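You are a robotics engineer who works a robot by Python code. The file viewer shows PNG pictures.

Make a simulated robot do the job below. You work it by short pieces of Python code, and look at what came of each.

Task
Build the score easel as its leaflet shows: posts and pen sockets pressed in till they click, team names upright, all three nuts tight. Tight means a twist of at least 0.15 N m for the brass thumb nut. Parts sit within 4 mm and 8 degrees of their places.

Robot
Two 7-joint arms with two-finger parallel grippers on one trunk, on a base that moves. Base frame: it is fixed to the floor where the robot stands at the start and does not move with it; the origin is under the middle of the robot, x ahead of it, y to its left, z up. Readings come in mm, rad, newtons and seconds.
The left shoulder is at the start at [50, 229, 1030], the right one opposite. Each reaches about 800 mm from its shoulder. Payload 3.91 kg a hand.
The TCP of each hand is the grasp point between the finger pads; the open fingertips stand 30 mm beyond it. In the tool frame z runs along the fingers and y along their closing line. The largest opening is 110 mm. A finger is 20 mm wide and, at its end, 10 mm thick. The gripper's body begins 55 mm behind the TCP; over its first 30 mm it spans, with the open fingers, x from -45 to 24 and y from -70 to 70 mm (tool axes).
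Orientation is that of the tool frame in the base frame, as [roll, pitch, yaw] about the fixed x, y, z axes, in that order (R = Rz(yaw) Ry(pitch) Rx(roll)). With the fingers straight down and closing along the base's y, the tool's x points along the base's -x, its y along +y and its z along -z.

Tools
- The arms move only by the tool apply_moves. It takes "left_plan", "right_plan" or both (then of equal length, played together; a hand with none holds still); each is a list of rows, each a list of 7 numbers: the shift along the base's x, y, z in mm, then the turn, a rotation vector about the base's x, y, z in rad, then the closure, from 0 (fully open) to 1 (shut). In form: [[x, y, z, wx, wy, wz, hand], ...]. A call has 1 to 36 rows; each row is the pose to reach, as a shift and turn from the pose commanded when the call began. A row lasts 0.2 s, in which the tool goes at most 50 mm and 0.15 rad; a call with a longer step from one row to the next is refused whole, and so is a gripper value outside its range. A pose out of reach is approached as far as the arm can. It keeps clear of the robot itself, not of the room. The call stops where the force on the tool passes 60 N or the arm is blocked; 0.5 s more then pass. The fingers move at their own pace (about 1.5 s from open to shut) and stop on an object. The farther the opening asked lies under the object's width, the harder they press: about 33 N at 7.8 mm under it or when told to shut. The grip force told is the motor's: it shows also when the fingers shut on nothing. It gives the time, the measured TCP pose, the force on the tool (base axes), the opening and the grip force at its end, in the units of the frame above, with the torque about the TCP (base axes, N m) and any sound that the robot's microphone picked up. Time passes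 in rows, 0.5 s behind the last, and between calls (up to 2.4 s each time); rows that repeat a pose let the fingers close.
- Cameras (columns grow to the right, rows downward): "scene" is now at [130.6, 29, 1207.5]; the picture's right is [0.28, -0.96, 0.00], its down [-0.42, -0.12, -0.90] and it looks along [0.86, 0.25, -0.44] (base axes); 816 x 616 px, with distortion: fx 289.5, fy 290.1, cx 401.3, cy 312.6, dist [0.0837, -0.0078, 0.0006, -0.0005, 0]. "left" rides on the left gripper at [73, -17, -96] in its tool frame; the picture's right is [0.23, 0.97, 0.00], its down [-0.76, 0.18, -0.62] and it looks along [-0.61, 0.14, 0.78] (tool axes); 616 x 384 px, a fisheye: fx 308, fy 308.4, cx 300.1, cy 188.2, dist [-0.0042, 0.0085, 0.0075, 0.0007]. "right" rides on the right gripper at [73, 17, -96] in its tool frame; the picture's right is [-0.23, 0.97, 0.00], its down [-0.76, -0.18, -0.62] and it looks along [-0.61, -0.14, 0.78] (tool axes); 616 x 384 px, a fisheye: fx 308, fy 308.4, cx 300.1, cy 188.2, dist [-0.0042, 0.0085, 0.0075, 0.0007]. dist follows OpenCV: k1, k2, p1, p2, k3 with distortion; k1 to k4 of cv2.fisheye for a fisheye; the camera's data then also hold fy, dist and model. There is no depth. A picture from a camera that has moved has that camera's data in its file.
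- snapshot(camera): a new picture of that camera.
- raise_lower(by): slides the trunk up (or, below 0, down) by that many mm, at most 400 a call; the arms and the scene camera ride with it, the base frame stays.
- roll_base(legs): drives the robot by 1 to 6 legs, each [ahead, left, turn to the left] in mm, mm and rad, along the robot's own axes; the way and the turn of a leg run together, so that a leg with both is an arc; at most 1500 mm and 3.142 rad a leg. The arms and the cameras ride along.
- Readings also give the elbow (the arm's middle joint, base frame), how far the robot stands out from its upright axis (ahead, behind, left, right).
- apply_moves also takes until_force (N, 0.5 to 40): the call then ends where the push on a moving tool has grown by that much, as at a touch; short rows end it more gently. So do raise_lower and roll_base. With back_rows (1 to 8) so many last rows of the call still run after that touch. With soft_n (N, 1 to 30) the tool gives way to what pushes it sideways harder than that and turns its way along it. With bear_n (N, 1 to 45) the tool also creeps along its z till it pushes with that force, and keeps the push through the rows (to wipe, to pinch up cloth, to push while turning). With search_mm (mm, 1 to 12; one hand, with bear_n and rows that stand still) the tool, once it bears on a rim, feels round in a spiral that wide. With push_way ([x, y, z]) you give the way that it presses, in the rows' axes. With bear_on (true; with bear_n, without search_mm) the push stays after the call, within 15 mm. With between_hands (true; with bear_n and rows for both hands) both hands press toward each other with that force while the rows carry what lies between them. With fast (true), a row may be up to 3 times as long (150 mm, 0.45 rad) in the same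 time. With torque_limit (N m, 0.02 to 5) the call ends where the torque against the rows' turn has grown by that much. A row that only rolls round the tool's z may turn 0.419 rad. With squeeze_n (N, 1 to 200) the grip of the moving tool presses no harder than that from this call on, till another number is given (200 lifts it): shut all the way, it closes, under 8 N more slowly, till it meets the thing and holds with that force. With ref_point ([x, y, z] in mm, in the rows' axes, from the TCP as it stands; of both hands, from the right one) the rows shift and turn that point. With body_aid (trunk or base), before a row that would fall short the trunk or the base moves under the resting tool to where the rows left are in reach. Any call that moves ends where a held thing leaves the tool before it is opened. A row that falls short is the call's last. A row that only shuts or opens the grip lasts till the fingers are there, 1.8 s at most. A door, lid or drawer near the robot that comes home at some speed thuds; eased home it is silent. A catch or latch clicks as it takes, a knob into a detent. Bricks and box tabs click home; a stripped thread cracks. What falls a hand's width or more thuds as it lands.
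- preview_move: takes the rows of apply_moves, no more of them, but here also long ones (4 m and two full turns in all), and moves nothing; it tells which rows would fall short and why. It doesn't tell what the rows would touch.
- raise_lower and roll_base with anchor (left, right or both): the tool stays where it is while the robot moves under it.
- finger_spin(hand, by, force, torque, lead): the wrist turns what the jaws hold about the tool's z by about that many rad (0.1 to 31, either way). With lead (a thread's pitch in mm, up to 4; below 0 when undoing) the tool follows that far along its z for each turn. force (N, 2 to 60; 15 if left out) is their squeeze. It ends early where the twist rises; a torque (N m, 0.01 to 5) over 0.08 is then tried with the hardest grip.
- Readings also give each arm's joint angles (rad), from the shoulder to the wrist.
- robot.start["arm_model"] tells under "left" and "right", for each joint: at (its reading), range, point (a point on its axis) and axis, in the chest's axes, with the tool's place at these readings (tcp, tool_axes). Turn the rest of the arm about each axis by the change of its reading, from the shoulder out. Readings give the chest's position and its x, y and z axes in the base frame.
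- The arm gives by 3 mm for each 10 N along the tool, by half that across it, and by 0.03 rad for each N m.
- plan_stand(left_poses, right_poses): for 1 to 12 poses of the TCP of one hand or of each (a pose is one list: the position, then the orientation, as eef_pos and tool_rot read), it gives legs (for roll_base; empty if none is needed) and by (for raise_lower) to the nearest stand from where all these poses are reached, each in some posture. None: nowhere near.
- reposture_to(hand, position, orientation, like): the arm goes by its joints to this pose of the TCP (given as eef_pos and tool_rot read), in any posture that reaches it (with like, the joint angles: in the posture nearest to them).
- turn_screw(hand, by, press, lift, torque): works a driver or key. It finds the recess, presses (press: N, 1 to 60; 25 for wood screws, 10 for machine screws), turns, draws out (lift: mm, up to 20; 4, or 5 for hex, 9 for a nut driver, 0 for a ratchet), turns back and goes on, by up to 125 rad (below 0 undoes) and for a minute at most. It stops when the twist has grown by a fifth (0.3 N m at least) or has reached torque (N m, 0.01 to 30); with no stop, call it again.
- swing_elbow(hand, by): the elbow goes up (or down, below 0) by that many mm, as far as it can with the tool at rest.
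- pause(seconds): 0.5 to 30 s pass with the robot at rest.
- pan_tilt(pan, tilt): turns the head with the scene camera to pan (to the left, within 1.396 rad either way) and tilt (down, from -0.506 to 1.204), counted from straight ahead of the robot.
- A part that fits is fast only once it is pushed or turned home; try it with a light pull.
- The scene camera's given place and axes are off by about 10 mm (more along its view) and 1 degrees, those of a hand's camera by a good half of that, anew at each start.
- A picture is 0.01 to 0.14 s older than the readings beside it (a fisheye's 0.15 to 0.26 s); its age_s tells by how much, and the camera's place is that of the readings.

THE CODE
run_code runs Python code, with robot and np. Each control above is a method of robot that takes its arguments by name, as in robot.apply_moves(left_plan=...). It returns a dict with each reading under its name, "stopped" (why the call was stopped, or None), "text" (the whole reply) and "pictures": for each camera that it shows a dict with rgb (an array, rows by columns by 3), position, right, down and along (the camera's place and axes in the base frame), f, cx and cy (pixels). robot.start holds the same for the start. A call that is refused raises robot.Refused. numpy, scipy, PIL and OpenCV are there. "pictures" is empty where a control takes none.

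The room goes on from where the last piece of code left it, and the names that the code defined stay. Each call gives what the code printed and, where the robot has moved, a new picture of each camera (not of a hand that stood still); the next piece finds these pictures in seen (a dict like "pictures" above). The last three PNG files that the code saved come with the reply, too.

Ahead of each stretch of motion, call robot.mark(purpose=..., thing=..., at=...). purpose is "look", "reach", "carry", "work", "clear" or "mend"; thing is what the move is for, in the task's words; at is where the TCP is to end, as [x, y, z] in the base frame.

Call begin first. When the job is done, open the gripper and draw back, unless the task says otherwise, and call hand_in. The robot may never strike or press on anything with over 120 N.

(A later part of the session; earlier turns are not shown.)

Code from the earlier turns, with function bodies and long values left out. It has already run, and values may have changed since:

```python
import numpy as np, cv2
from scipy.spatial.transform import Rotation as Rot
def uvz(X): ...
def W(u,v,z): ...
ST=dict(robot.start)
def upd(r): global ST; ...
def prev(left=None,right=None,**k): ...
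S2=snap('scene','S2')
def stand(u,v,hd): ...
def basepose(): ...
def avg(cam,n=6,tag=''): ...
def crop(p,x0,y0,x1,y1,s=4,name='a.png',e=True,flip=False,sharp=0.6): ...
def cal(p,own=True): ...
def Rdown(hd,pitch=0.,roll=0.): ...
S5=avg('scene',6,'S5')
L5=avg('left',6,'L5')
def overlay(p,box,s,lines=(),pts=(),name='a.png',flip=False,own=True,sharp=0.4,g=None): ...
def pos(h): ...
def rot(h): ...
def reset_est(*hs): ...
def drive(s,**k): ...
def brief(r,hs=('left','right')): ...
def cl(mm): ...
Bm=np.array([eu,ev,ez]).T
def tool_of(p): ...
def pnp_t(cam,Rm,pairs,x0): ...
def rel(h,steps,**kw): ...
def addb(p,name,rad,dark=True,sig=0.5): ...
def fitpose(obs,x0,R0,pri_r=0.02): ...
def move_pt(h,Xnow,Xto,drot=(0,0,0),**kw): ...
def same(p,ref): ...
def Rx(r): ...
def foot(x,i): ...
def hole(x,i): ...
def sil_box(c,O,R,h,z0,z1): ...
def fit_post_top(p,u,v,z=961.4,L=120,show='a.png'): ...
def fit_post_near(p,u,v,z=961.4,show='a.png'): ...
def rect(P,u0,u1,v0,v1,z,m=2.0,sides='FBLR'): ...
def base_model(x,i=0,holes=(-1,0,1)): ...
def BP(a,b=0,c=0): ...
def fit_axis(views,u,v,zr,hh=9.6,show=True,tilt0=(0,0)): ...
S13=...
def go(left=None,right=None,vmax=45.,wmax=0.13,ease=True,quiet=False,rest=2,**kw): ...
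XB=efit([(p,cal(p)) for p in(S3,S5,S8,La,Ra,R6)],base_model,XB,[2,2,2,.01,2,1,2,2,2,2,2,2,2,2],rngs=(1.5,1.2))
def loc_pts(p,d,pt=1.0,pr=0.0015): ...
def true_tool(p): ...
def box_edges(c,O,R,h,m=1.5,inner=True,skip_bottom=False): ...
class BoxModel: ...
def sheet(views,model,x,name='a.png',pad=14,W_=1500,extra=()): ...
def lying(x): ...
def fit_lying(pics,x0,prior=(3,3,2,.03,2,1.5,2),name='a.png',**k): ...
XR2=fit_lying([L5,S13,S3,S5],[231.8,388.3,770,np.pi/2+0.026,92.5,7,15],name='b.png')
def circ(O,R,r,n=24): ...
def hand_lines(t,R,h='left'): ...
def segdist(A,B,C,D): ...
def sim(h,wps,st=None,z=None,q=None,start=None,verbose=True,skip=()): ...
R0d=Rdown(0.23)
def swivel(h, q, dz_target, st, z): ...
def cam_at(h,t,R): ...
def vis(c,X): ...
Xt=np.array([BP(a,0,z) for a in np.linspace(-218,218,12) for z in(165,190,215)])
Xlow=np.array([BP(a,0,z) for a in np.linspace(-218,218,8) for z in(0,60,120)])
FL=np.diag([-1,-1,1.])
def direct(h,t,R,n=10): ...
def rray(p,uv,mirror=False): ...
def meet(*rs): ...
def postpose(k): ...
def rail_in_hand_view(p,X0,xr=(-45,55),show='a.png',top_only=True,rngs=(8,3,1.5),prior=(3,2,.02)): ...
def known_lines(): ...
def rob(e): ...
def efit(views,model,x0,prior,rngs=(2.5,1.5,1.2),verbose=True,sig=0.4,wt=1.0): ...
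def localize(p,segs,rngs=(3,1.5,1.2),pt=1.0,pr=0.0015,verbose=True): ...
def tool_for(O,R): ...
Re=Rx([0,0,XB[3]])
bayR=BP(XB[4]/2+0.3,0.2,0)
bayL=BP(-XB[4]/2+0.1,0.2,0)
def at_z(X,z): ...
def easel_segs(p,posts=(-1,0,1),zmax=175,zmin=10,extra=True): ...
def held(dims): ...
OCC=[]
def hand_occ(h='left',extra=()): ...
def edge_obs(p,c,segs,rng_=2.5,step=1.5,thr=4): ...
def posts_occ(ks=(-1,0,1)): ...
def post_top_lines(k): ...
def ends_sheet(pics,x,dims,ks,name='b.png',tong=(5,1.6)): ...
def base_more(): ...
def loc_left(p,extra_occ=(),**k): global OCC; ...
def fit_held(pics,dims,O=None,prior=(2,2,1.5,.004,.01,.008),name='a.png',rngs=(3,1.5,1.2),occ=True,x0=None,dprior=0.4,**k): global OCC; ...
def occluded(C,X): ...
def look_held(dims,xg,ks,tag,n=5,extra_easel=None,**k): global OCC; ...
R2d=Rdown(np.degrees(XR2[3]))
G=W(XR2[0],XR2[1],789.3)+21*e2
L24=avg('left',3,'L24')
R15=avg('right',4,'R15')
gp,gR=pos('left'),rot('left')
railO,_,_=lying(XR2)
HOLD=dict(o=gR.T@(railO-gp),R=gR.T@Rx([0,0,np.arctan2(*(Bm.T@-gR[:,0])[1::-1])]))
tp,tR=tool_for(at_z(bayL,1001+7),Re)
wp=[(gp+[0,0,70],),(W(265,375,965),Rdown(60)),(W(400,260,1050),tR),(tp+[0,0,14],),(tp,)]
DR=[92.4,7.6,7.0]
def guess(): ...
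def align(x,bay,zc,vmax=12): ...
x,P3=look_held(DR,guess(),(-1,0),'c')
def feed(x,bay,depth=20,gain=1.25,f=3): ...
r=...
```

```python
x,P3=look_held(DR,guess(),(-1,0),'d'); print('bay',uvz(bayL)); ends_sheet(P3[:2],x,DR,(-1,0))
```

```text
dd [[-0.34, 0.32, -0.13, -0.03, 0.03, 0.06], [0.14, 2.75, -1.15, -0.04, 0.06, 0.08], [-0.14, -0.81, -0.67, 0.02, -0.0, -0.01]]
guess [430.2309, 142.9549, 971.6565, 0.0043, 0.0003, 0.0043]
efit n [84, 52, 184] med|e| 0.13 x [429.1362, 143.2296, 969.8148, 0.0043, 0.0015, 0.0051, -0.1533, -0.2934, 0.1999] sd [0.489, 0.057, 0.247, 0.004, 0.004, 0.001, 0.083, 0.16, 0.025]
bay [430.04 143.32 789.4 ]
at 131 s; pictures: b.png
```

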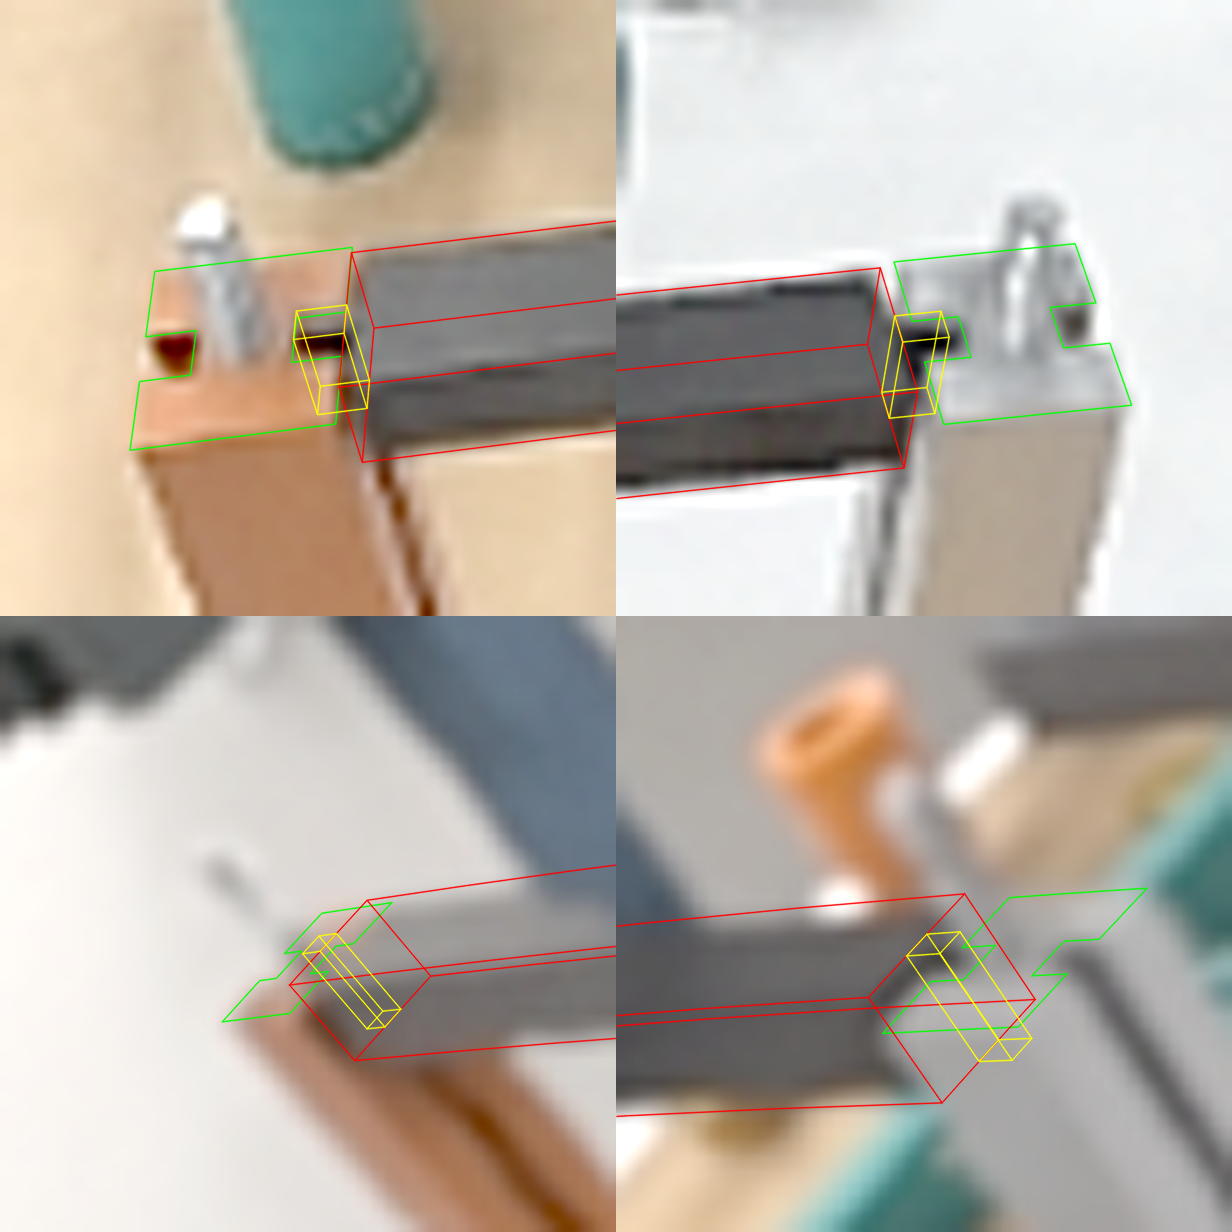

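```python
r=rel('left',[((0.6,-0.2,-z),) for z in [4]+list(np.arange(15,166,15))+[171,176,181]],until_force=6)
```

```text
t 139.3 stopped: stopped in row 15 (left hand): the force on the tool changed by as much as was asked; the commanded pose now lies on the row's line, as far along as the tool got
  left uvz [451.02 143.52 824.6 ] z [-0.003, 0.004, -1.0] y [-0.006, 1.0, 0.004] Fuvz [ 0.08 -0.29  1.2 ] T [ 0.01 -0.1   0.  ] open 14.9 gf 33.1 
    q [1.515, 0.524, -2.161, 1.967, 1.253, -1.033, 0.442] elbow [ 214.  234. 1174.] chest 1199.6
  >> left joints allow a turn about the tool's z of: [3.491, -2.793]
  >> stops so far: 1
  >> stopped in row 15 (left hand): the force on the tool changed by as much as was asked; the commanded pose now lies on the row's line, as far along as the tool got
at 139 s; pictures: scene, left
```

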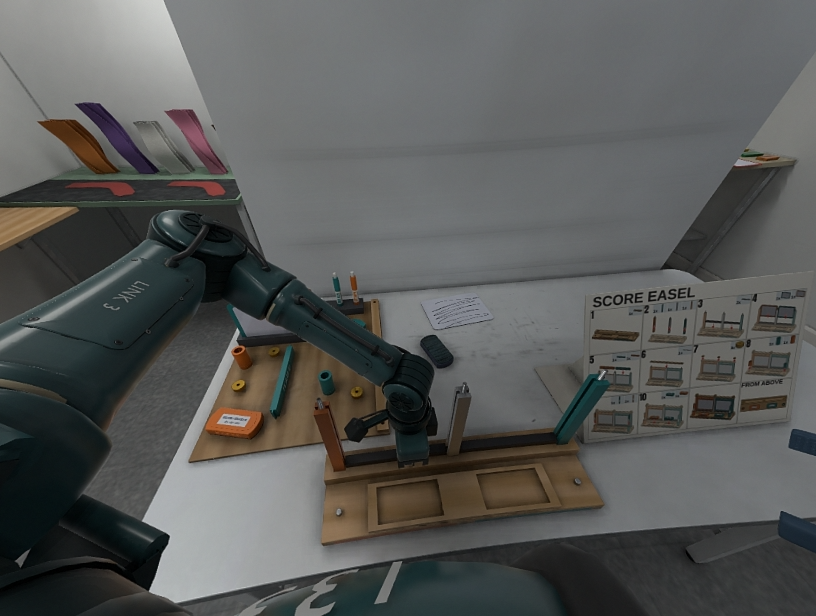

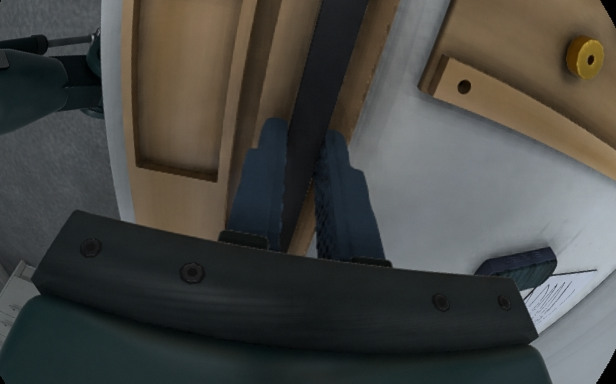

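```python
def board_segs(x,c,low=95,bottom=False,H=140,inner=True,sides=(-1,1)):
    # x: u,v,ztop,rx,ry,rz,halfL,frame,thick
    O=W(*x[:3]); R=Rx(x[3:6]); L,fw,t=x[6:9]; l=R.T@(c['position']-O); s=np.sign(l[1]); P=lambda a,b,z:O+R@np.array([a,b,z])
    S=[(P(-L+12,-s*t/2,0),P(L-12,-s*t/2,0))]
    for sg in sides:
        yy=(s if sg*l[0]<L else -s)*t/2; S.append((P(sg*L,yy,-12),P(sg*L,yy,-low)))
    if inner:
        S.append((P(-L+fw+4,s*t/2,-fw),P(L-fw-4,s*t/2,-fw)))
        for sg in sides: S.append((P(sg*(L-fw),s*t/2,-fw-4),P(sg*(L-fw),s*t/2,-low)))
    if bottom:
        S.append((P(-L+12,s*t/2,-H),P(L-12,s*t/2,-H)))
        if inner: S.append((P(-L+fw+4,s*t/2,-H+fw),P(L-fw-4,s*t/2,-H+fw)))
    return S
V=[(p,cal(p)) for p in(L5,S13,S5,S2)]
M=lambda x,i:board_segs(x,V[i][1],low=105)
XBT=efit(V,M,[147.5,511,897,0,0,0,96,10,4],[3,3,3,.03,.01,.02,2,2,1]); sheet(V,M,XBT,'a.png')
M=lambda x,i:board_segs(x,V[i][1],low=26)
XBO=efit(V,M,[148,554,897,0,0,0,*XBT[6:]],[3,3,3,.02,.01,.02,.3,.3,.3]); sheet(V,M,XBO,'b.png')
```

```text
efit n [258, 236, 166, 142] med|e| 0.21 x [146.3302, 509.3672, 898.2137, 0.0202, -0.0022, 0.001, 97.9707, 10.6696, 0.4351] sd [0.192, 0.261, 0.262, 0.005, 0.002, 0.002, 0.163, 0.184, 0.258]
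efit n [165, 143, 97, 71] med|e| 0.23 x [146.5659, 553.2813, 898.6377, 0.0059, 0.0032, 0.003, 98.0376, 10.7981, 0.4728] sd [0.363, 0.387, 0.354, 0.018, 0.005, 0.005, 0.225, 0.204, 0.24]
at 139 s; pictures: a.png, b.png
```

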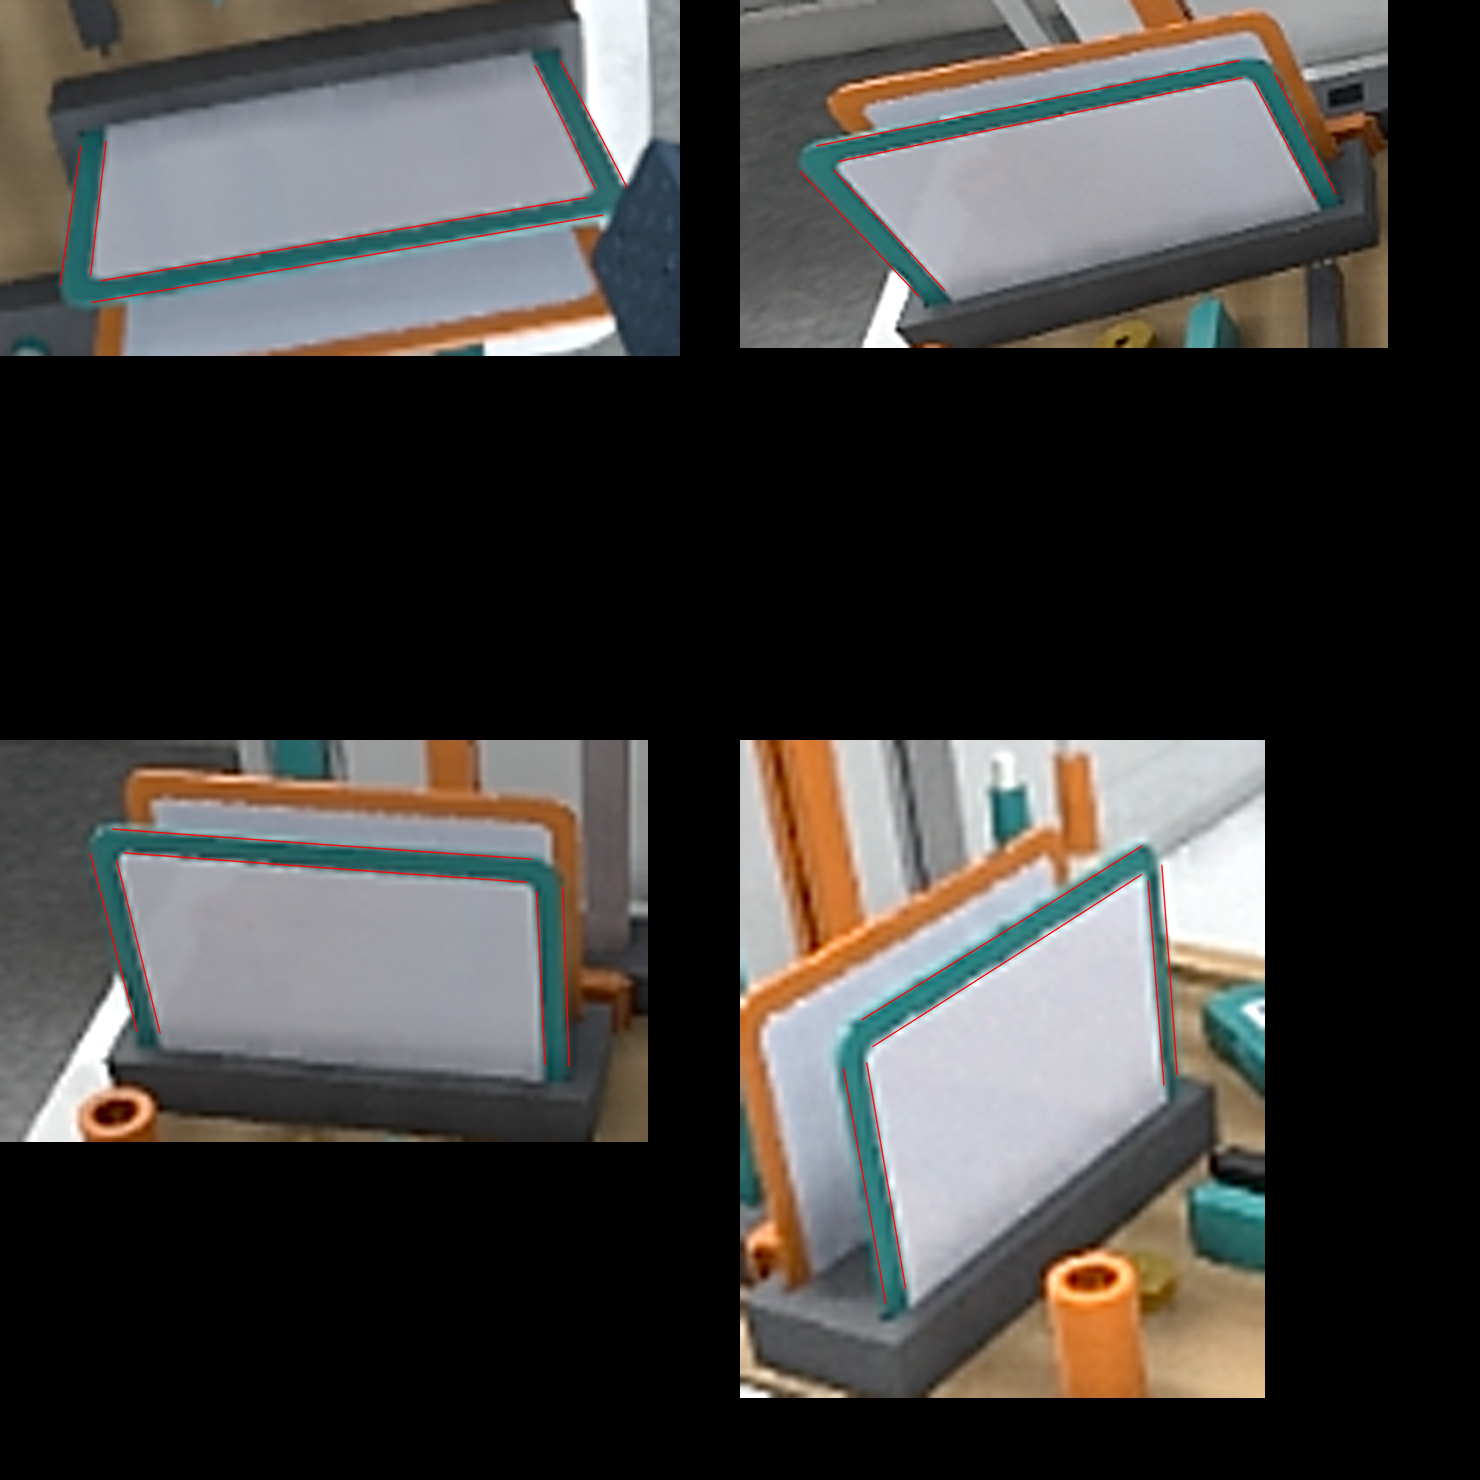

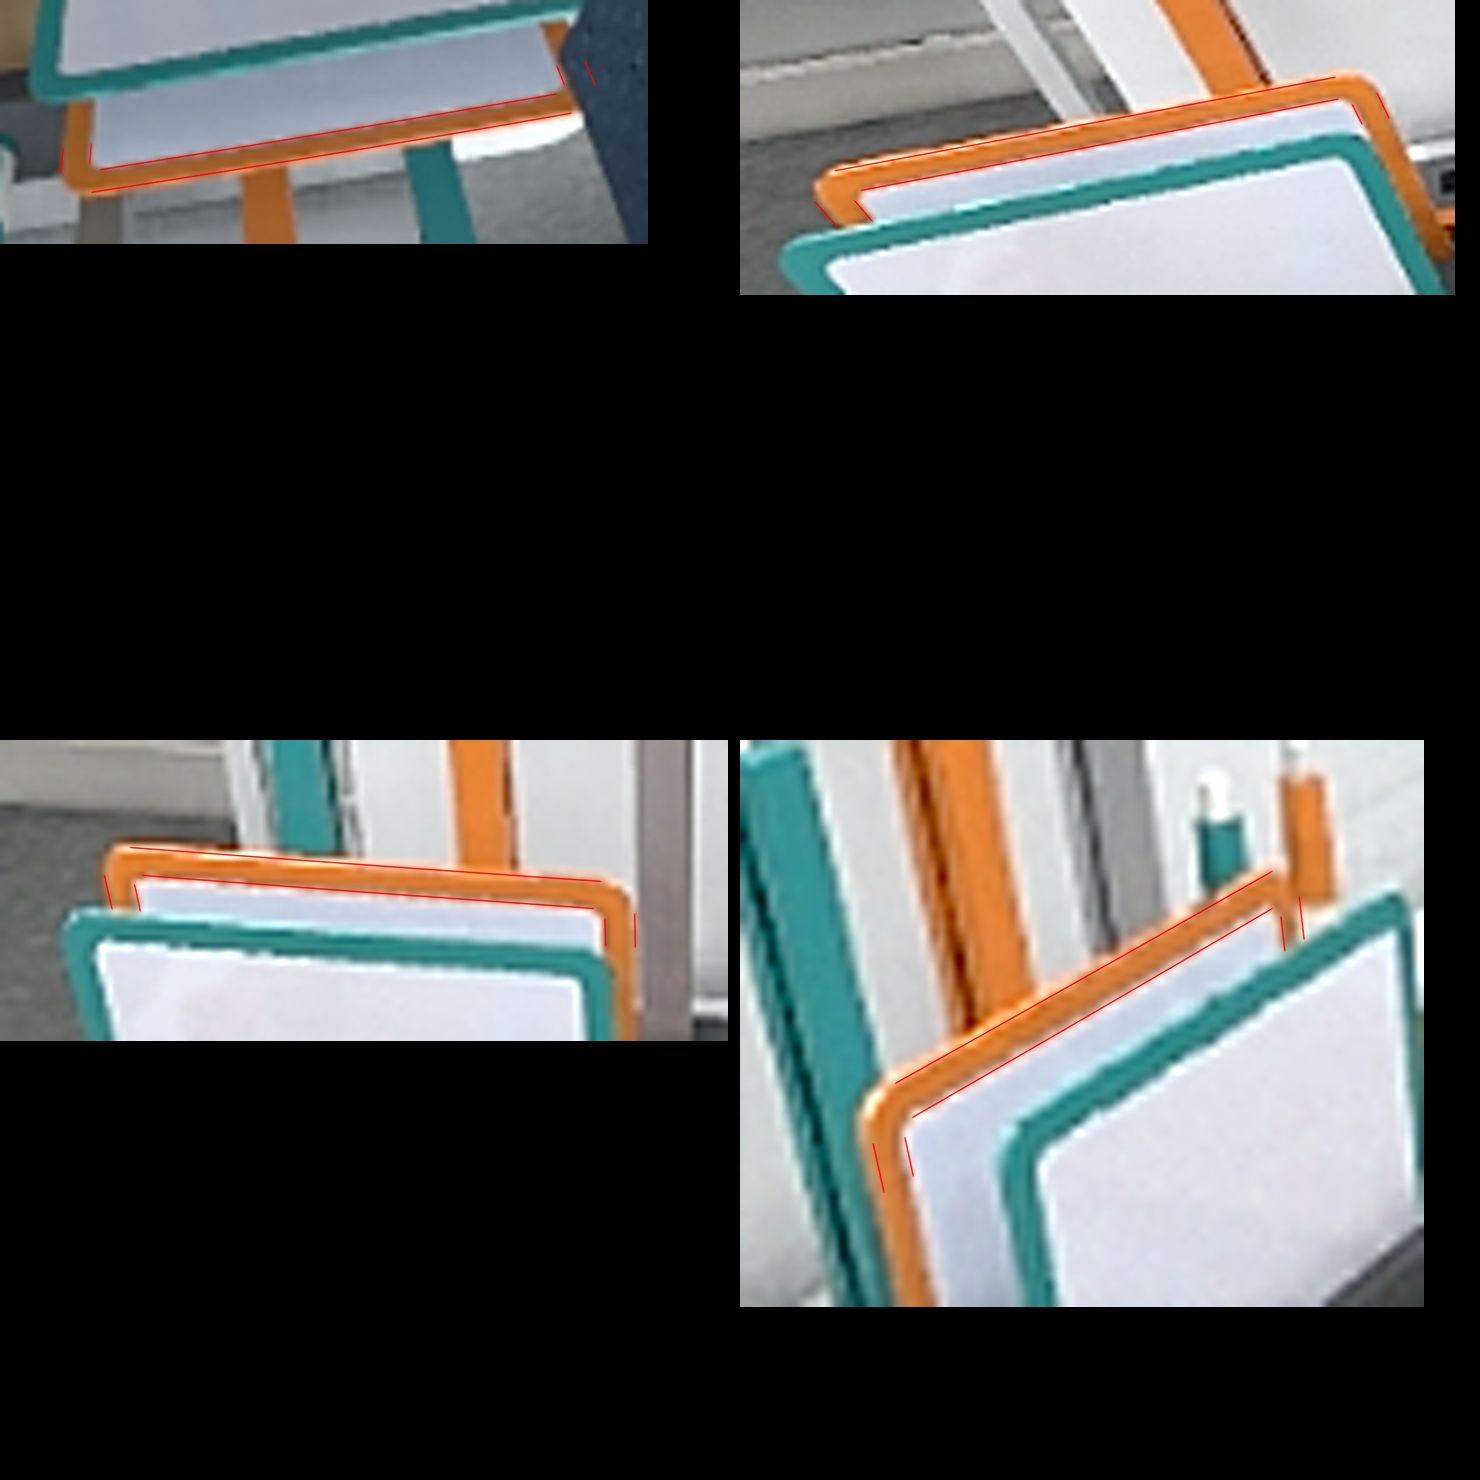

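```python
sA=(356,-190,64); ZA=1132
b=basepose(); sh=np.array([*(np.array(b[:2])-stand(*sA)[:2]),ST['chest position'][2]-ZA]); print(Bm.T@sh)
Robs=Rdown(114,72,12)@FL; Pobs=W(815,-10,1040)
c=cam_at('right',Pobs,Robs); print(vis(c,Xt).mean(),vis(c,Xt+[0,0,30]).mean(),vis(c,Xlow).mean(),uvz(c['position']))
Gt=W(146.4,511,893)
p0=pos('left'); lw=[(p0+[0,0,55],),(W(450,270,935),),(Gt+[0,0,85]+sh,R0d)]; rw=[(Pobs+sh,Robs)]
q=sim('left',lw); sim('right',rw); prev(left=lw,right=rw)
sim('left',[(Gt,),(Gt+[0,0,45],),(W(260,400,1060),),(W(560,230,1150),),(W(638,144,1140),),(W(638,144,938),),(W(638,144,1010),),(W(146,555,980),),(W(146,555,893),),(W(146,555,940),),(W(400,240,1150),),(W(430,144,1140),),(W(430,144,938),)],stand(*sA),ZA,q,(Gt+[0,0,85],R0d),skip=('boards','boards2'))
```

```text
[ 42.02 -32.78  67.6 ]
1.0 0.8888888888888888 1.0 [ 874.12  -53.33 1132.15]
  at [451. 144. 880.] q [ 1.63  0.56 -2.1   2.06  1.37 -1.11  0.42] elbow [ 200.  233. 1207.] err 0.000
  at [450. 270. 935.] q [ 1.73  0.64 -2.03  1.73  1.65 -1.2  -0.07] elbow [ 173.  229. 1233.] err 0.000
  at [ 188.  478. 1046.] q [ 1.86  0.95 -2.    0.98  1.81 -1.51 -1.13] elbow [  79.  198. 1248.] err 0.000
  margin (np.float64(0.43), 3) maxerr 0.000 {'fore': (35, 'postM', [451.0, 144.0, 843.0]), 'wrist': (25, 'postM', [451.0, 144.0, 843.0]), 'body': (20, 'postM', [451.0, 165.0, 889.0]), 'cam': (12, 'postL', [451.0, 165.0, 889.0])}
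  at [ 857.  -43. 1108.] q [ 2.07  1.9  -2.07  2.04 -0.56  0.97 -1.21] elbow [ 864. -471. 1151.] err 0.000
  margin (np.float64(0.35), 4) maxerr 0.000 {}
every row is in reach
  at [146. 511. 893.] q [ 1.7   0.94 -2.01  0.97  1.83 -1.34 -1.14] elbow [  42.  237. 1148.] err 0.000
  at [146. 511. 938.] q [ 1.79  0.96 -2.01  0.99  1.82 -1.43 -1.13] elbow [  38.  233. 1165.] err 0.000
  at [ 260.  400. 1060.] q [ 2.09  0.97 -1.94  1.53  1.85 -1.65 -0.6 ] elbow [  25.  214. 1220.] err 0.000
  at [ 560.  230. 1150.] q [ 2.15  0.15 -1.75  1.25  2.14 -1.67 -0.04] elbow [ 264.  201. 1298.] err 0.000
  at [ 638.  144. 1140.] q [ 2.15 -0.14 -1.72  1.11  2.18 -1.64  0.11] elbow [ 339.  158. 1297.] err 0.000
  at [638. 144. 938.] q [ 1.87 -0.13 -1.95  1.34  1.97 -1.25  0.24] elbow [ 354.  193. 1215.] err 0.000
  at [ 638.  144. 1010.] q [ 1.98 -0.11 -1.86  1.32  2.06 -1.38  0.21] elbow [ 344.  186. 1248.] err 0.000
  at [146. 555. 980.] q [ 1.77  0.72 -2.05  0.5   1.94 -1.54 -1.38] elbow [ 107.  257. 1171.] err 0.001
  at [146. 555. 893.] q [ 1.59  0.71 -2.03  0.48  1.98 -1.39 -1.39] elbow [ 111.  260. 1129.] err 0.000
  at [146. 555. 940.] q [ 1.7   0.73 -2.04  0.51  1.96 -1.47 -1.37] elbow [ 106.  258. 1153.] err 0.000
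  at [ 400.  240. 1150.] q [ 2.33  0.64 -1.87  1.76  2.19 -1.64 -0.07] elbow [ 103.  203. 1307.] err 0.000
  at [ 430.  144. 1140.] q [ 2.39  0.52 -1.8   1.95  2.29 -1.52  0.21] elbow [ 133.  190. 1332.] err 0.000
  at [430. 144. 938.] q [ 2.08  0.44 -2.11  2.17  1.82 -1.08  0.43] elbow [ 178.  236. 1264.] err 0.000
  margin (np.float64(0.27), 2) maxerr 0.001 {'body': (45, 'postR', [638.0, 144.0, 938.0]), 'cam': (31, 'postL', [430.0, 144.0, 938.0])}
at 139 s; pictures: scene
```

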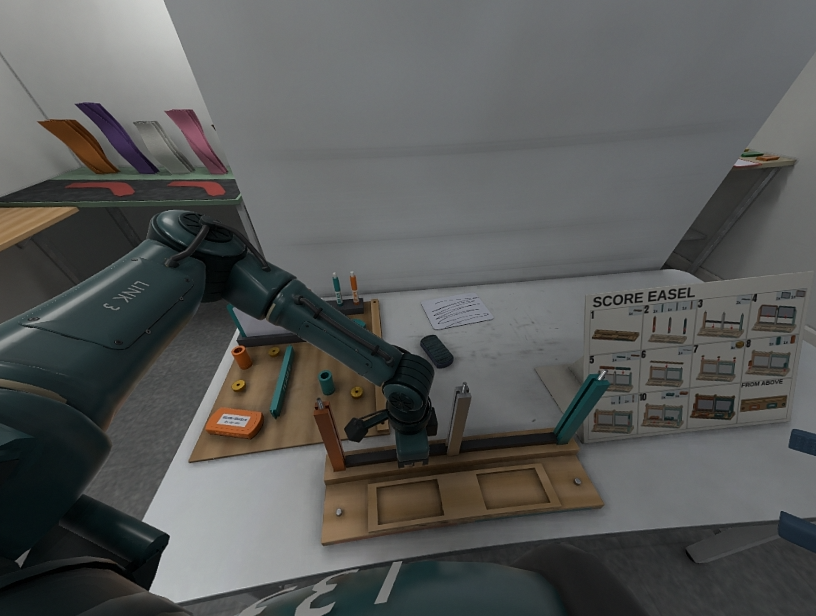

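```python
Robs=Rdown(114,75,12)@FL; rw=[(Pobs+sh,Robs)]
robot.mark(purpose="clear", thing="second black rail", at=list(lw[1][0]))
r=rel('left',[((0,0,0),None,cl(28))],quiet=True)
robot.mark(purpose="reach", thing="teal board", at=list(Gt))
r=go(left=lw,right=rw,vmax=42,rest=0)
r=upd(robot.raise_lower(by=ZA-ST['chest position'][2])); reset_est(); print(r['stopped'])
r=drive(sA); brief(r)
```

```text
t 143.2 stopped: None
  left uvz [ 190.99  478.02 1046.  ] z [0.005, -0.007, -1.0] y [-0.006, 1.0, -0.007] Fuvz [ 1.12 -0.32  0.4 ] T [ 0.03 -0.02  0.01] open 27.5 gf 0.1 
    q [1.852, 0.962, -1.981, 0.979, 1.808, -1.52, -1.131] elbow [  82.  198. 1248.] chest 1202.5
  right uvz [ 855.72  -41.95 1108.  ] z [-0.568, 0.782, -0.257] y [0.816, 0.576, -0.051] Fuvz [-0.29 -0.08  0.1 ] T [-0.01 -0.03  0.  ] open 110.0 gf 0.1 
    q [2.091, 1.916, -2.115, 2.056, -0.522, 0.941, -1.279] elbow [ 866. -475. 1151.] chest 1202.5
  >> left joints allow a turn about the tool's z of: [1.745, -4.189]
  >> right joints allow a turn about the tool's z of: [5.585, -2.094]
  >> stops so far: 1
None
t 146.2 stopped: None
  >> stops so far: 1
base (802.9, -427.8, 0.852) uv [ 359.65 -191.23] hd 63.81600414514614 chest [802.6, -426.2, 1130.5] out [596.0, 295.0, 582.0, 585.0]
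t 146.2 stopped: None
  left uvz [149.38 510.04 975.6 ] z [0.0, -0.004, -1.0] y [-0.005, 1.0, -0.004] Fuvz [-0.15 -0.97 -0.6 ] T [0.02 0.01 0.  ] open 27.5 gf 0.0 
    q [1.859, 0.963, -1.986, 0.984, 1.808, -1.52, -1.127] elbow [  41.  230. 1179.] chest 1130.5
  right uvz [ 812.94   -9.42 1037.9 ] z [-0.571, 0.78, -0.256] y [0.814, 0.579, -0.05] Fuvz [0.04 0.63 0.  ] T [ 0.01 -0.01  0.04] open 110.0 gf 0.0 
    q [2.096, 1.916, -2.115, 2.058, -0.525, 0.942, -1.271] elbow [ 821. -441. 1077.] chest 1130.5
  >> stops so far: 1
at 146 s; pictures: scene, right, left
```

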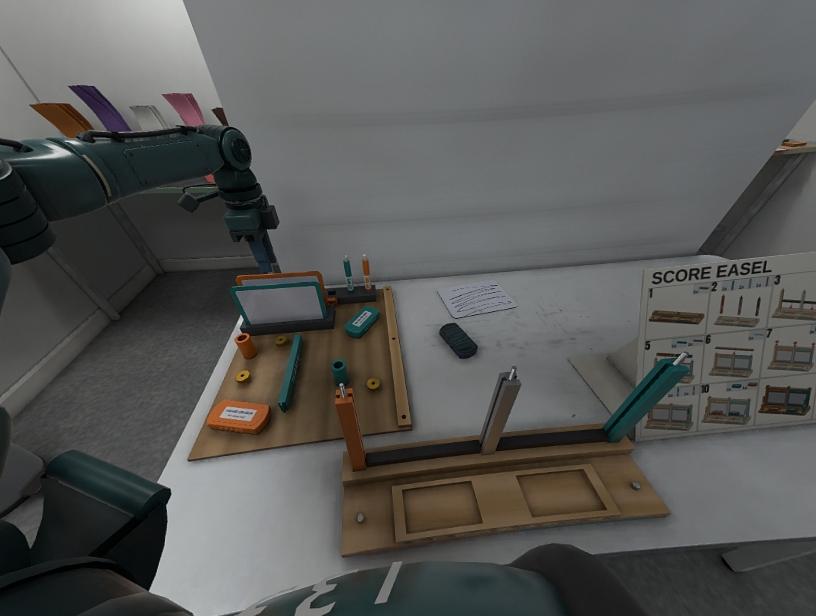

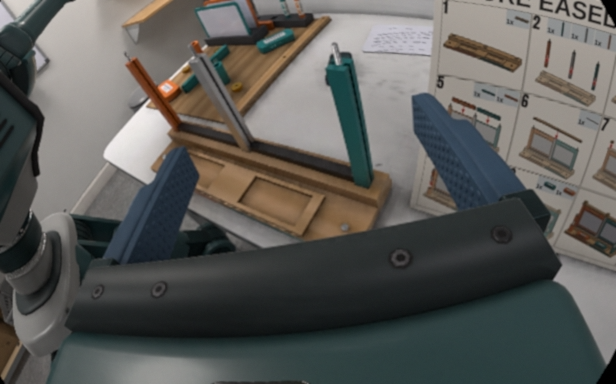

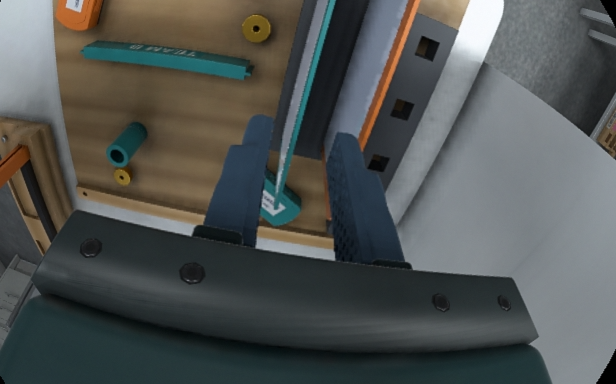

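```python
L25=avg('left',4,'L25'); S20=avg('scene',5,'S20'); R16=avg('right',5,'R16')
def top_edge(p,v,z=898.2,u=146.4,xr=(-70,75),t=3.8,show='a.png'):
    c=cal(p)
    def m(x,i):
        R=Rx([0,0,x[1]]); O=W(u,x[0],z); return [(O+R@[xr[0],s*x[2]/2,0],O+R@[xr[1],s*x[2]/2,0]) for s in(-1,1)]
    global OCC
    OCC=hand_occ()[:3]
    try: x=efit([(p,c)],m,[v,0.002,t],[3,.01,.5],rngs=(2.5,1.5,1.2))
    finally: OCC=[]
    overlay(p,(200,0,440,260),4,[list(s) for s in m(x,0)],name=show,g=0.7); tt,R=tool_of(p); print('dv',x[0]-uvz(tt)[1]); return x
x=top_edge(L25,511)
```

```text
efit n [268] med|e| 0.10 x [510.2569, 0.0016, 3.7782] sd [0.027, 0.001, 0.053]
dv 0.7882076433861585
at 146 s; pictures: a.png
```

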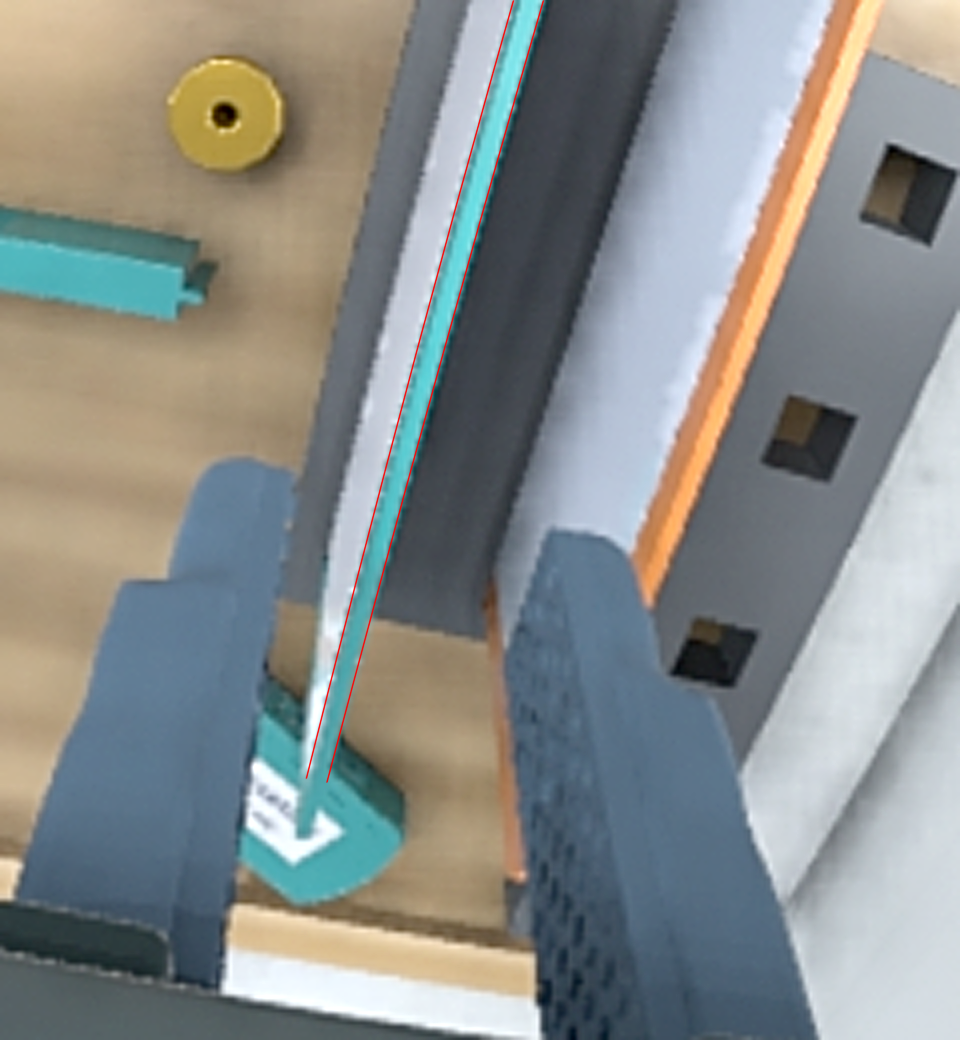

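```python
Rb=Rdown(0.1)
r=go(left=[(W(146.4,510.7,893),Rb)],vmax=30,rest=1)
L26=avg('left',3,'L26'); x=top_edge(L26,510.7,xr=(-60,30),show=None)
dv=float(np.clip(x[0]-uvz(tool_of(L26)[0])[1],-3,3))
r=rel('left',[((0,dv,0),None,1.0)])
gp,gR=pos('left'),rot('left'); print(r['left_opening'])
robot.mark(purpose="carry", thing="teal board", at=list(W(638,144,938)))
r=go(left=[(gp+[0,0,45],)],vmax=16,rest=0)
```

```text
t 147.4 stopped: None
  left uvz [145.73 510.93 894.3 ] z [0.0, -0.004, -1.0] y [-0.005, 1.0, -0.004] Fuvz [-0.13  0.48  0.1 ] T [-0.01  0.01  0.03] open 27.5 gf 0.0 
    q [1.674, 0.956, -1.96, 0.96, 1.801, -1.361, -1.141] elbow [  44.  239. 1139.] chest 1130.5
  >> left joints allow a turn about the tool's z of: [1.745, -4.189]
  >> stops so far: 1
efit n [240] med|e| 0.08 x [510.4196, 0.001, 2.8038] sd [0.026, 0.001, 0.03]
dv -0.7872892803088689
t 148.1 stopped: None
  left uvz [148.05 511.55 893.7 ] z [0.0, -0.004, -1.0] y [-0.005, 1.0, -0.004] Fuvz [0.23 0.68 0.3 ] T [0.03 0.02 0.  ] open 2.3 gf 32.7 
    q [1.676, 0.96, -1.96, 0.969, 1.799, -1.36, -1.138] elbow [  42.  238. 1141.] chest 1130.5
  >> left joints allow a turn about the tool's z of: [1.745, -4.189]
  >> stops so far: 1
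2.3
t 149.2 stopped: None
  left uvz [145.03 509.29 938.6 ] z [0.0, -0.004, -1.0] y [-0.005, 1.0, -0.004] Fuvz [-0.78 -0.93 -0.8 ] T [0.01 0.   0.01] open 2.3 gf 33.4 
    q [1.792, 0.977, -1.99, 0.998, 1.806, -1.449, -1.127] elbow [  36.  231. 1164.] chest 1129.2
  >> left joints allow a turn about the tool's z of: [1.745, -4.189]
  >> stops so far: 1
at 149 s; pictures: scene, left
```

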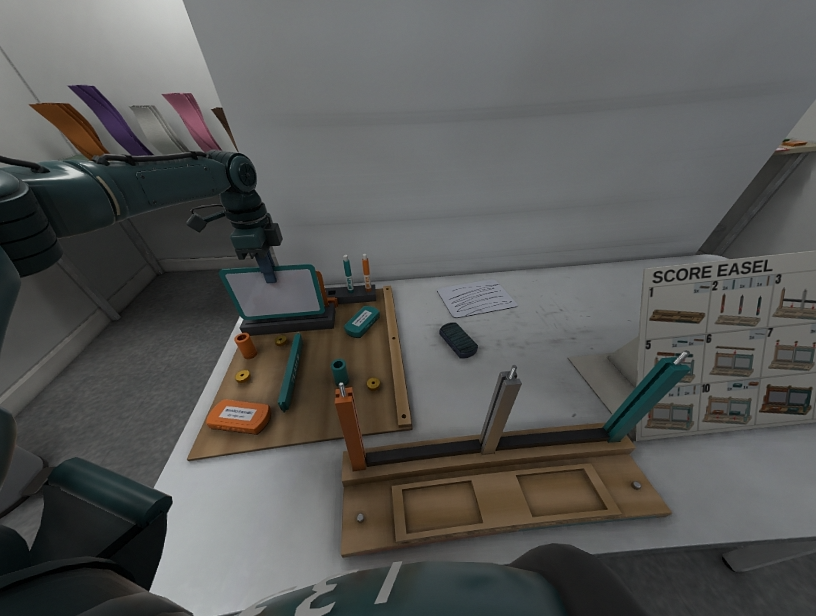

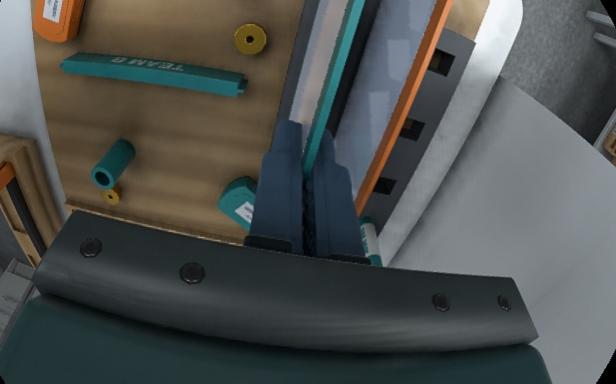

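```python
HOLD=dict(o=gR.T@(W(146.4,uvz(gp)[1],898.2)-gp),R=gR.T@Rx([0,0,0.002])); HOLD['o'][1]=0
Rh=Rot.from_matrix(HOLD['R']); print(HOLD['o'])
# the pads hold the plate in their own plane
def flat(Rrel):
    y=np.array([0,1.,0])*np.sign(Rrel[1,1]); x=Rrel[:,0]*[1,0,1]; x/=np.linalg.norm(x); return np.c_[x,y,np.cross(x,y)]
HOLD['R']=flat(HOLD['R'])
tp,tR=tool_for(at_z(bayR,1003+141),Re)
wp=[(W(190,470,1005),),(W(560,250,1150),tR),(tp+[0,0,10],),(tp,)]
t=prev(left=wp)['text']
r=go(left=wp)
S21=avg('scene',5,'S21'); R17=avg('right',5,'R17'); L27=avg('left',4,'L27')
```

```text
[ 0.38  0.   -4.37]
every row is in reach
t 153.4 stopped: None
  left uvz [ 637.75  143.66 1139.4 ] z [-0.001, 0.004, -1.0] y [0.003, 1.0, 0.004] Fuvz [-0.26 -0.59 -1.  ] T [ 0.01  0.01 -0.03] open 2.3 gf 32.5 
    q [2.15, -0.12, -1.702, 1.129, 2.171, -1.646, 0.117] elbow [ 340.  164. 1296.] chest 1131.5
  >> left joints allow a turn about the tool's z of: [3.142, -3.142]
  >> stops so far: 1
at 153 s; pictures: scene, left
```

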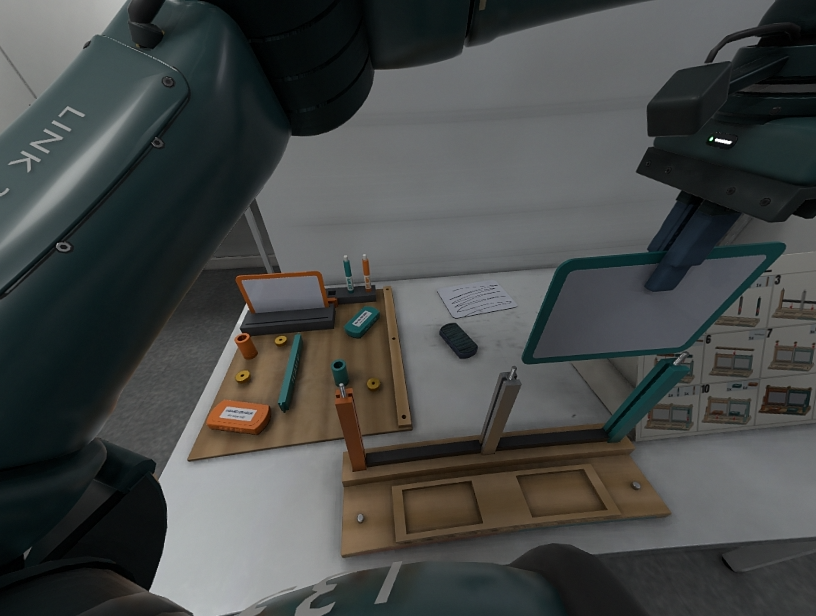

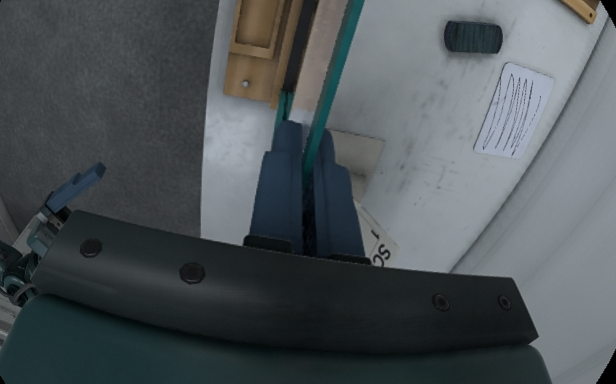

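```python
def board_model(V):
    def M(x,i):
        p,c=V[i]; O=W(*x[:3]); R=Rx(x[3:6]); L,fw,H=x[6:9]; t=3.0; e=x[9+i]
        l=R.T@(c['position']-O); s=np.sign(l[1]); P=lambda a,b,z:O+R@np.array([a,b,z])   # origin: middle of the bottom edge
        if p['cam']=='left':
            return [(P(-85,k*(t/2+e),H),P(0,k*(t/2+e),H)) for k in(-1,1)]+[(P(-85,s*(t/2+e),0),P(40,s*(t/2+e),0))]
        S=[(P(-L+12,-s*t/2,H+e),P(L-12,-s*t/2,H+e)),(P(-L+12,s*t/2,-e),P(L-12,s*t/2,-e)),(P(-L+fw+4,s*t/2,H-fw-e),P(L-fw-4,s*t/2,H-fw-e)),(P(-L+fw+4,s*t/2,fw+e),P(L-fw-4,s*t/2,fw+e))]
        for sg in(-1,1):
            yy=(s if sg*l[0]<L else -s)*t/2
            S+=[(P(sg*(L+e),yy,12),P(sg*(L+e),yy,H-12)),(P(sg*(L-fw-e),s*t/2,fw+4),P(sg*(L-fw-e),s*t/2,H-fw-4))]
        return S
    return M
BD=[97.8,10.,141.]
def look_board(xg,tag,n=5,pics=None,free=False,name='a.png'):
    global OCC
    S,R_,L=pics or (avg('scene',n,'S'+tag),avg('right',n,'R'+tag),avg('left',n,'L'+tag))
    O,R=W(*xg[:3]),Rx(xg[3:6]); ho=[(O+R@[0,0,71],R,np.array([101,4,74.]))]+FIXOCC
    OCC=hand_occ()+ho+hand_occ('right')[:3]
    try:
        for p in(S,R_): localize(p,easel_segs(p),verbose=False)
    finally: OCC=[]
    loc_left(L,ho,verbose=False); print('dd',[np.r_[p['dd'][:3],np.degrees(p['dd'][3:])].round(2).tolist() for p in(S,R_,L)])
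    V=[(p,cal(p)) for p in(S,R_,L)]; M=board_model(V); OCC=hand_occ(extra=posts_occ())
    try: x=efit(V,M,np.r_[xg[:6],BD,0,0,0],np.r_[2,2,2,.006,.01,.008,([1,1,3] if free else [.1,.1,.1]),.3,.3,.2],rngs=(4,2,1.3))
    finally: OCC=[]
    if name: sheet(V,M,x,name,pad=25)
    return x,(S,R_,L)
FIXOCC=[]
HOLD['o']=HOLD['o']+HOLD['R']@[0,0,-141]
print(guess())
x,P3=look_board(guess(),'e',pics=(S21,R17,L27),free=True); print('bay',uvz(bayR))
```

```text
[ 637.48  144.14 1002.84    0.      0.     -0.  ]
dd [[-0.3, 0.26, -0.07, -0.03, 0.03, 0.07], [-1.28, 2.08, -1.53, 0.01, -0.05, 0.08], [-0.59, 0.2, 0.25, -0.02, -0.03, -0.01]]
efit n [642, 235, 189] med|e| 0.17 x [637.0096, 142.6141, 1000.9367, -0.0146, 0.0038, -0.0047, 97.9045, 11.0311, 139.8508, -0.2778, -0.2841, -0.5617] sd [0.087, 0.064, 0.219, 0.001, 0.001, 0.001, 0.2, 0.375, 0.429, 0.188, 0.189, 0.055]
bay [638.05 144.11 789.4 ]
at 153 s; pictures: a.png
```

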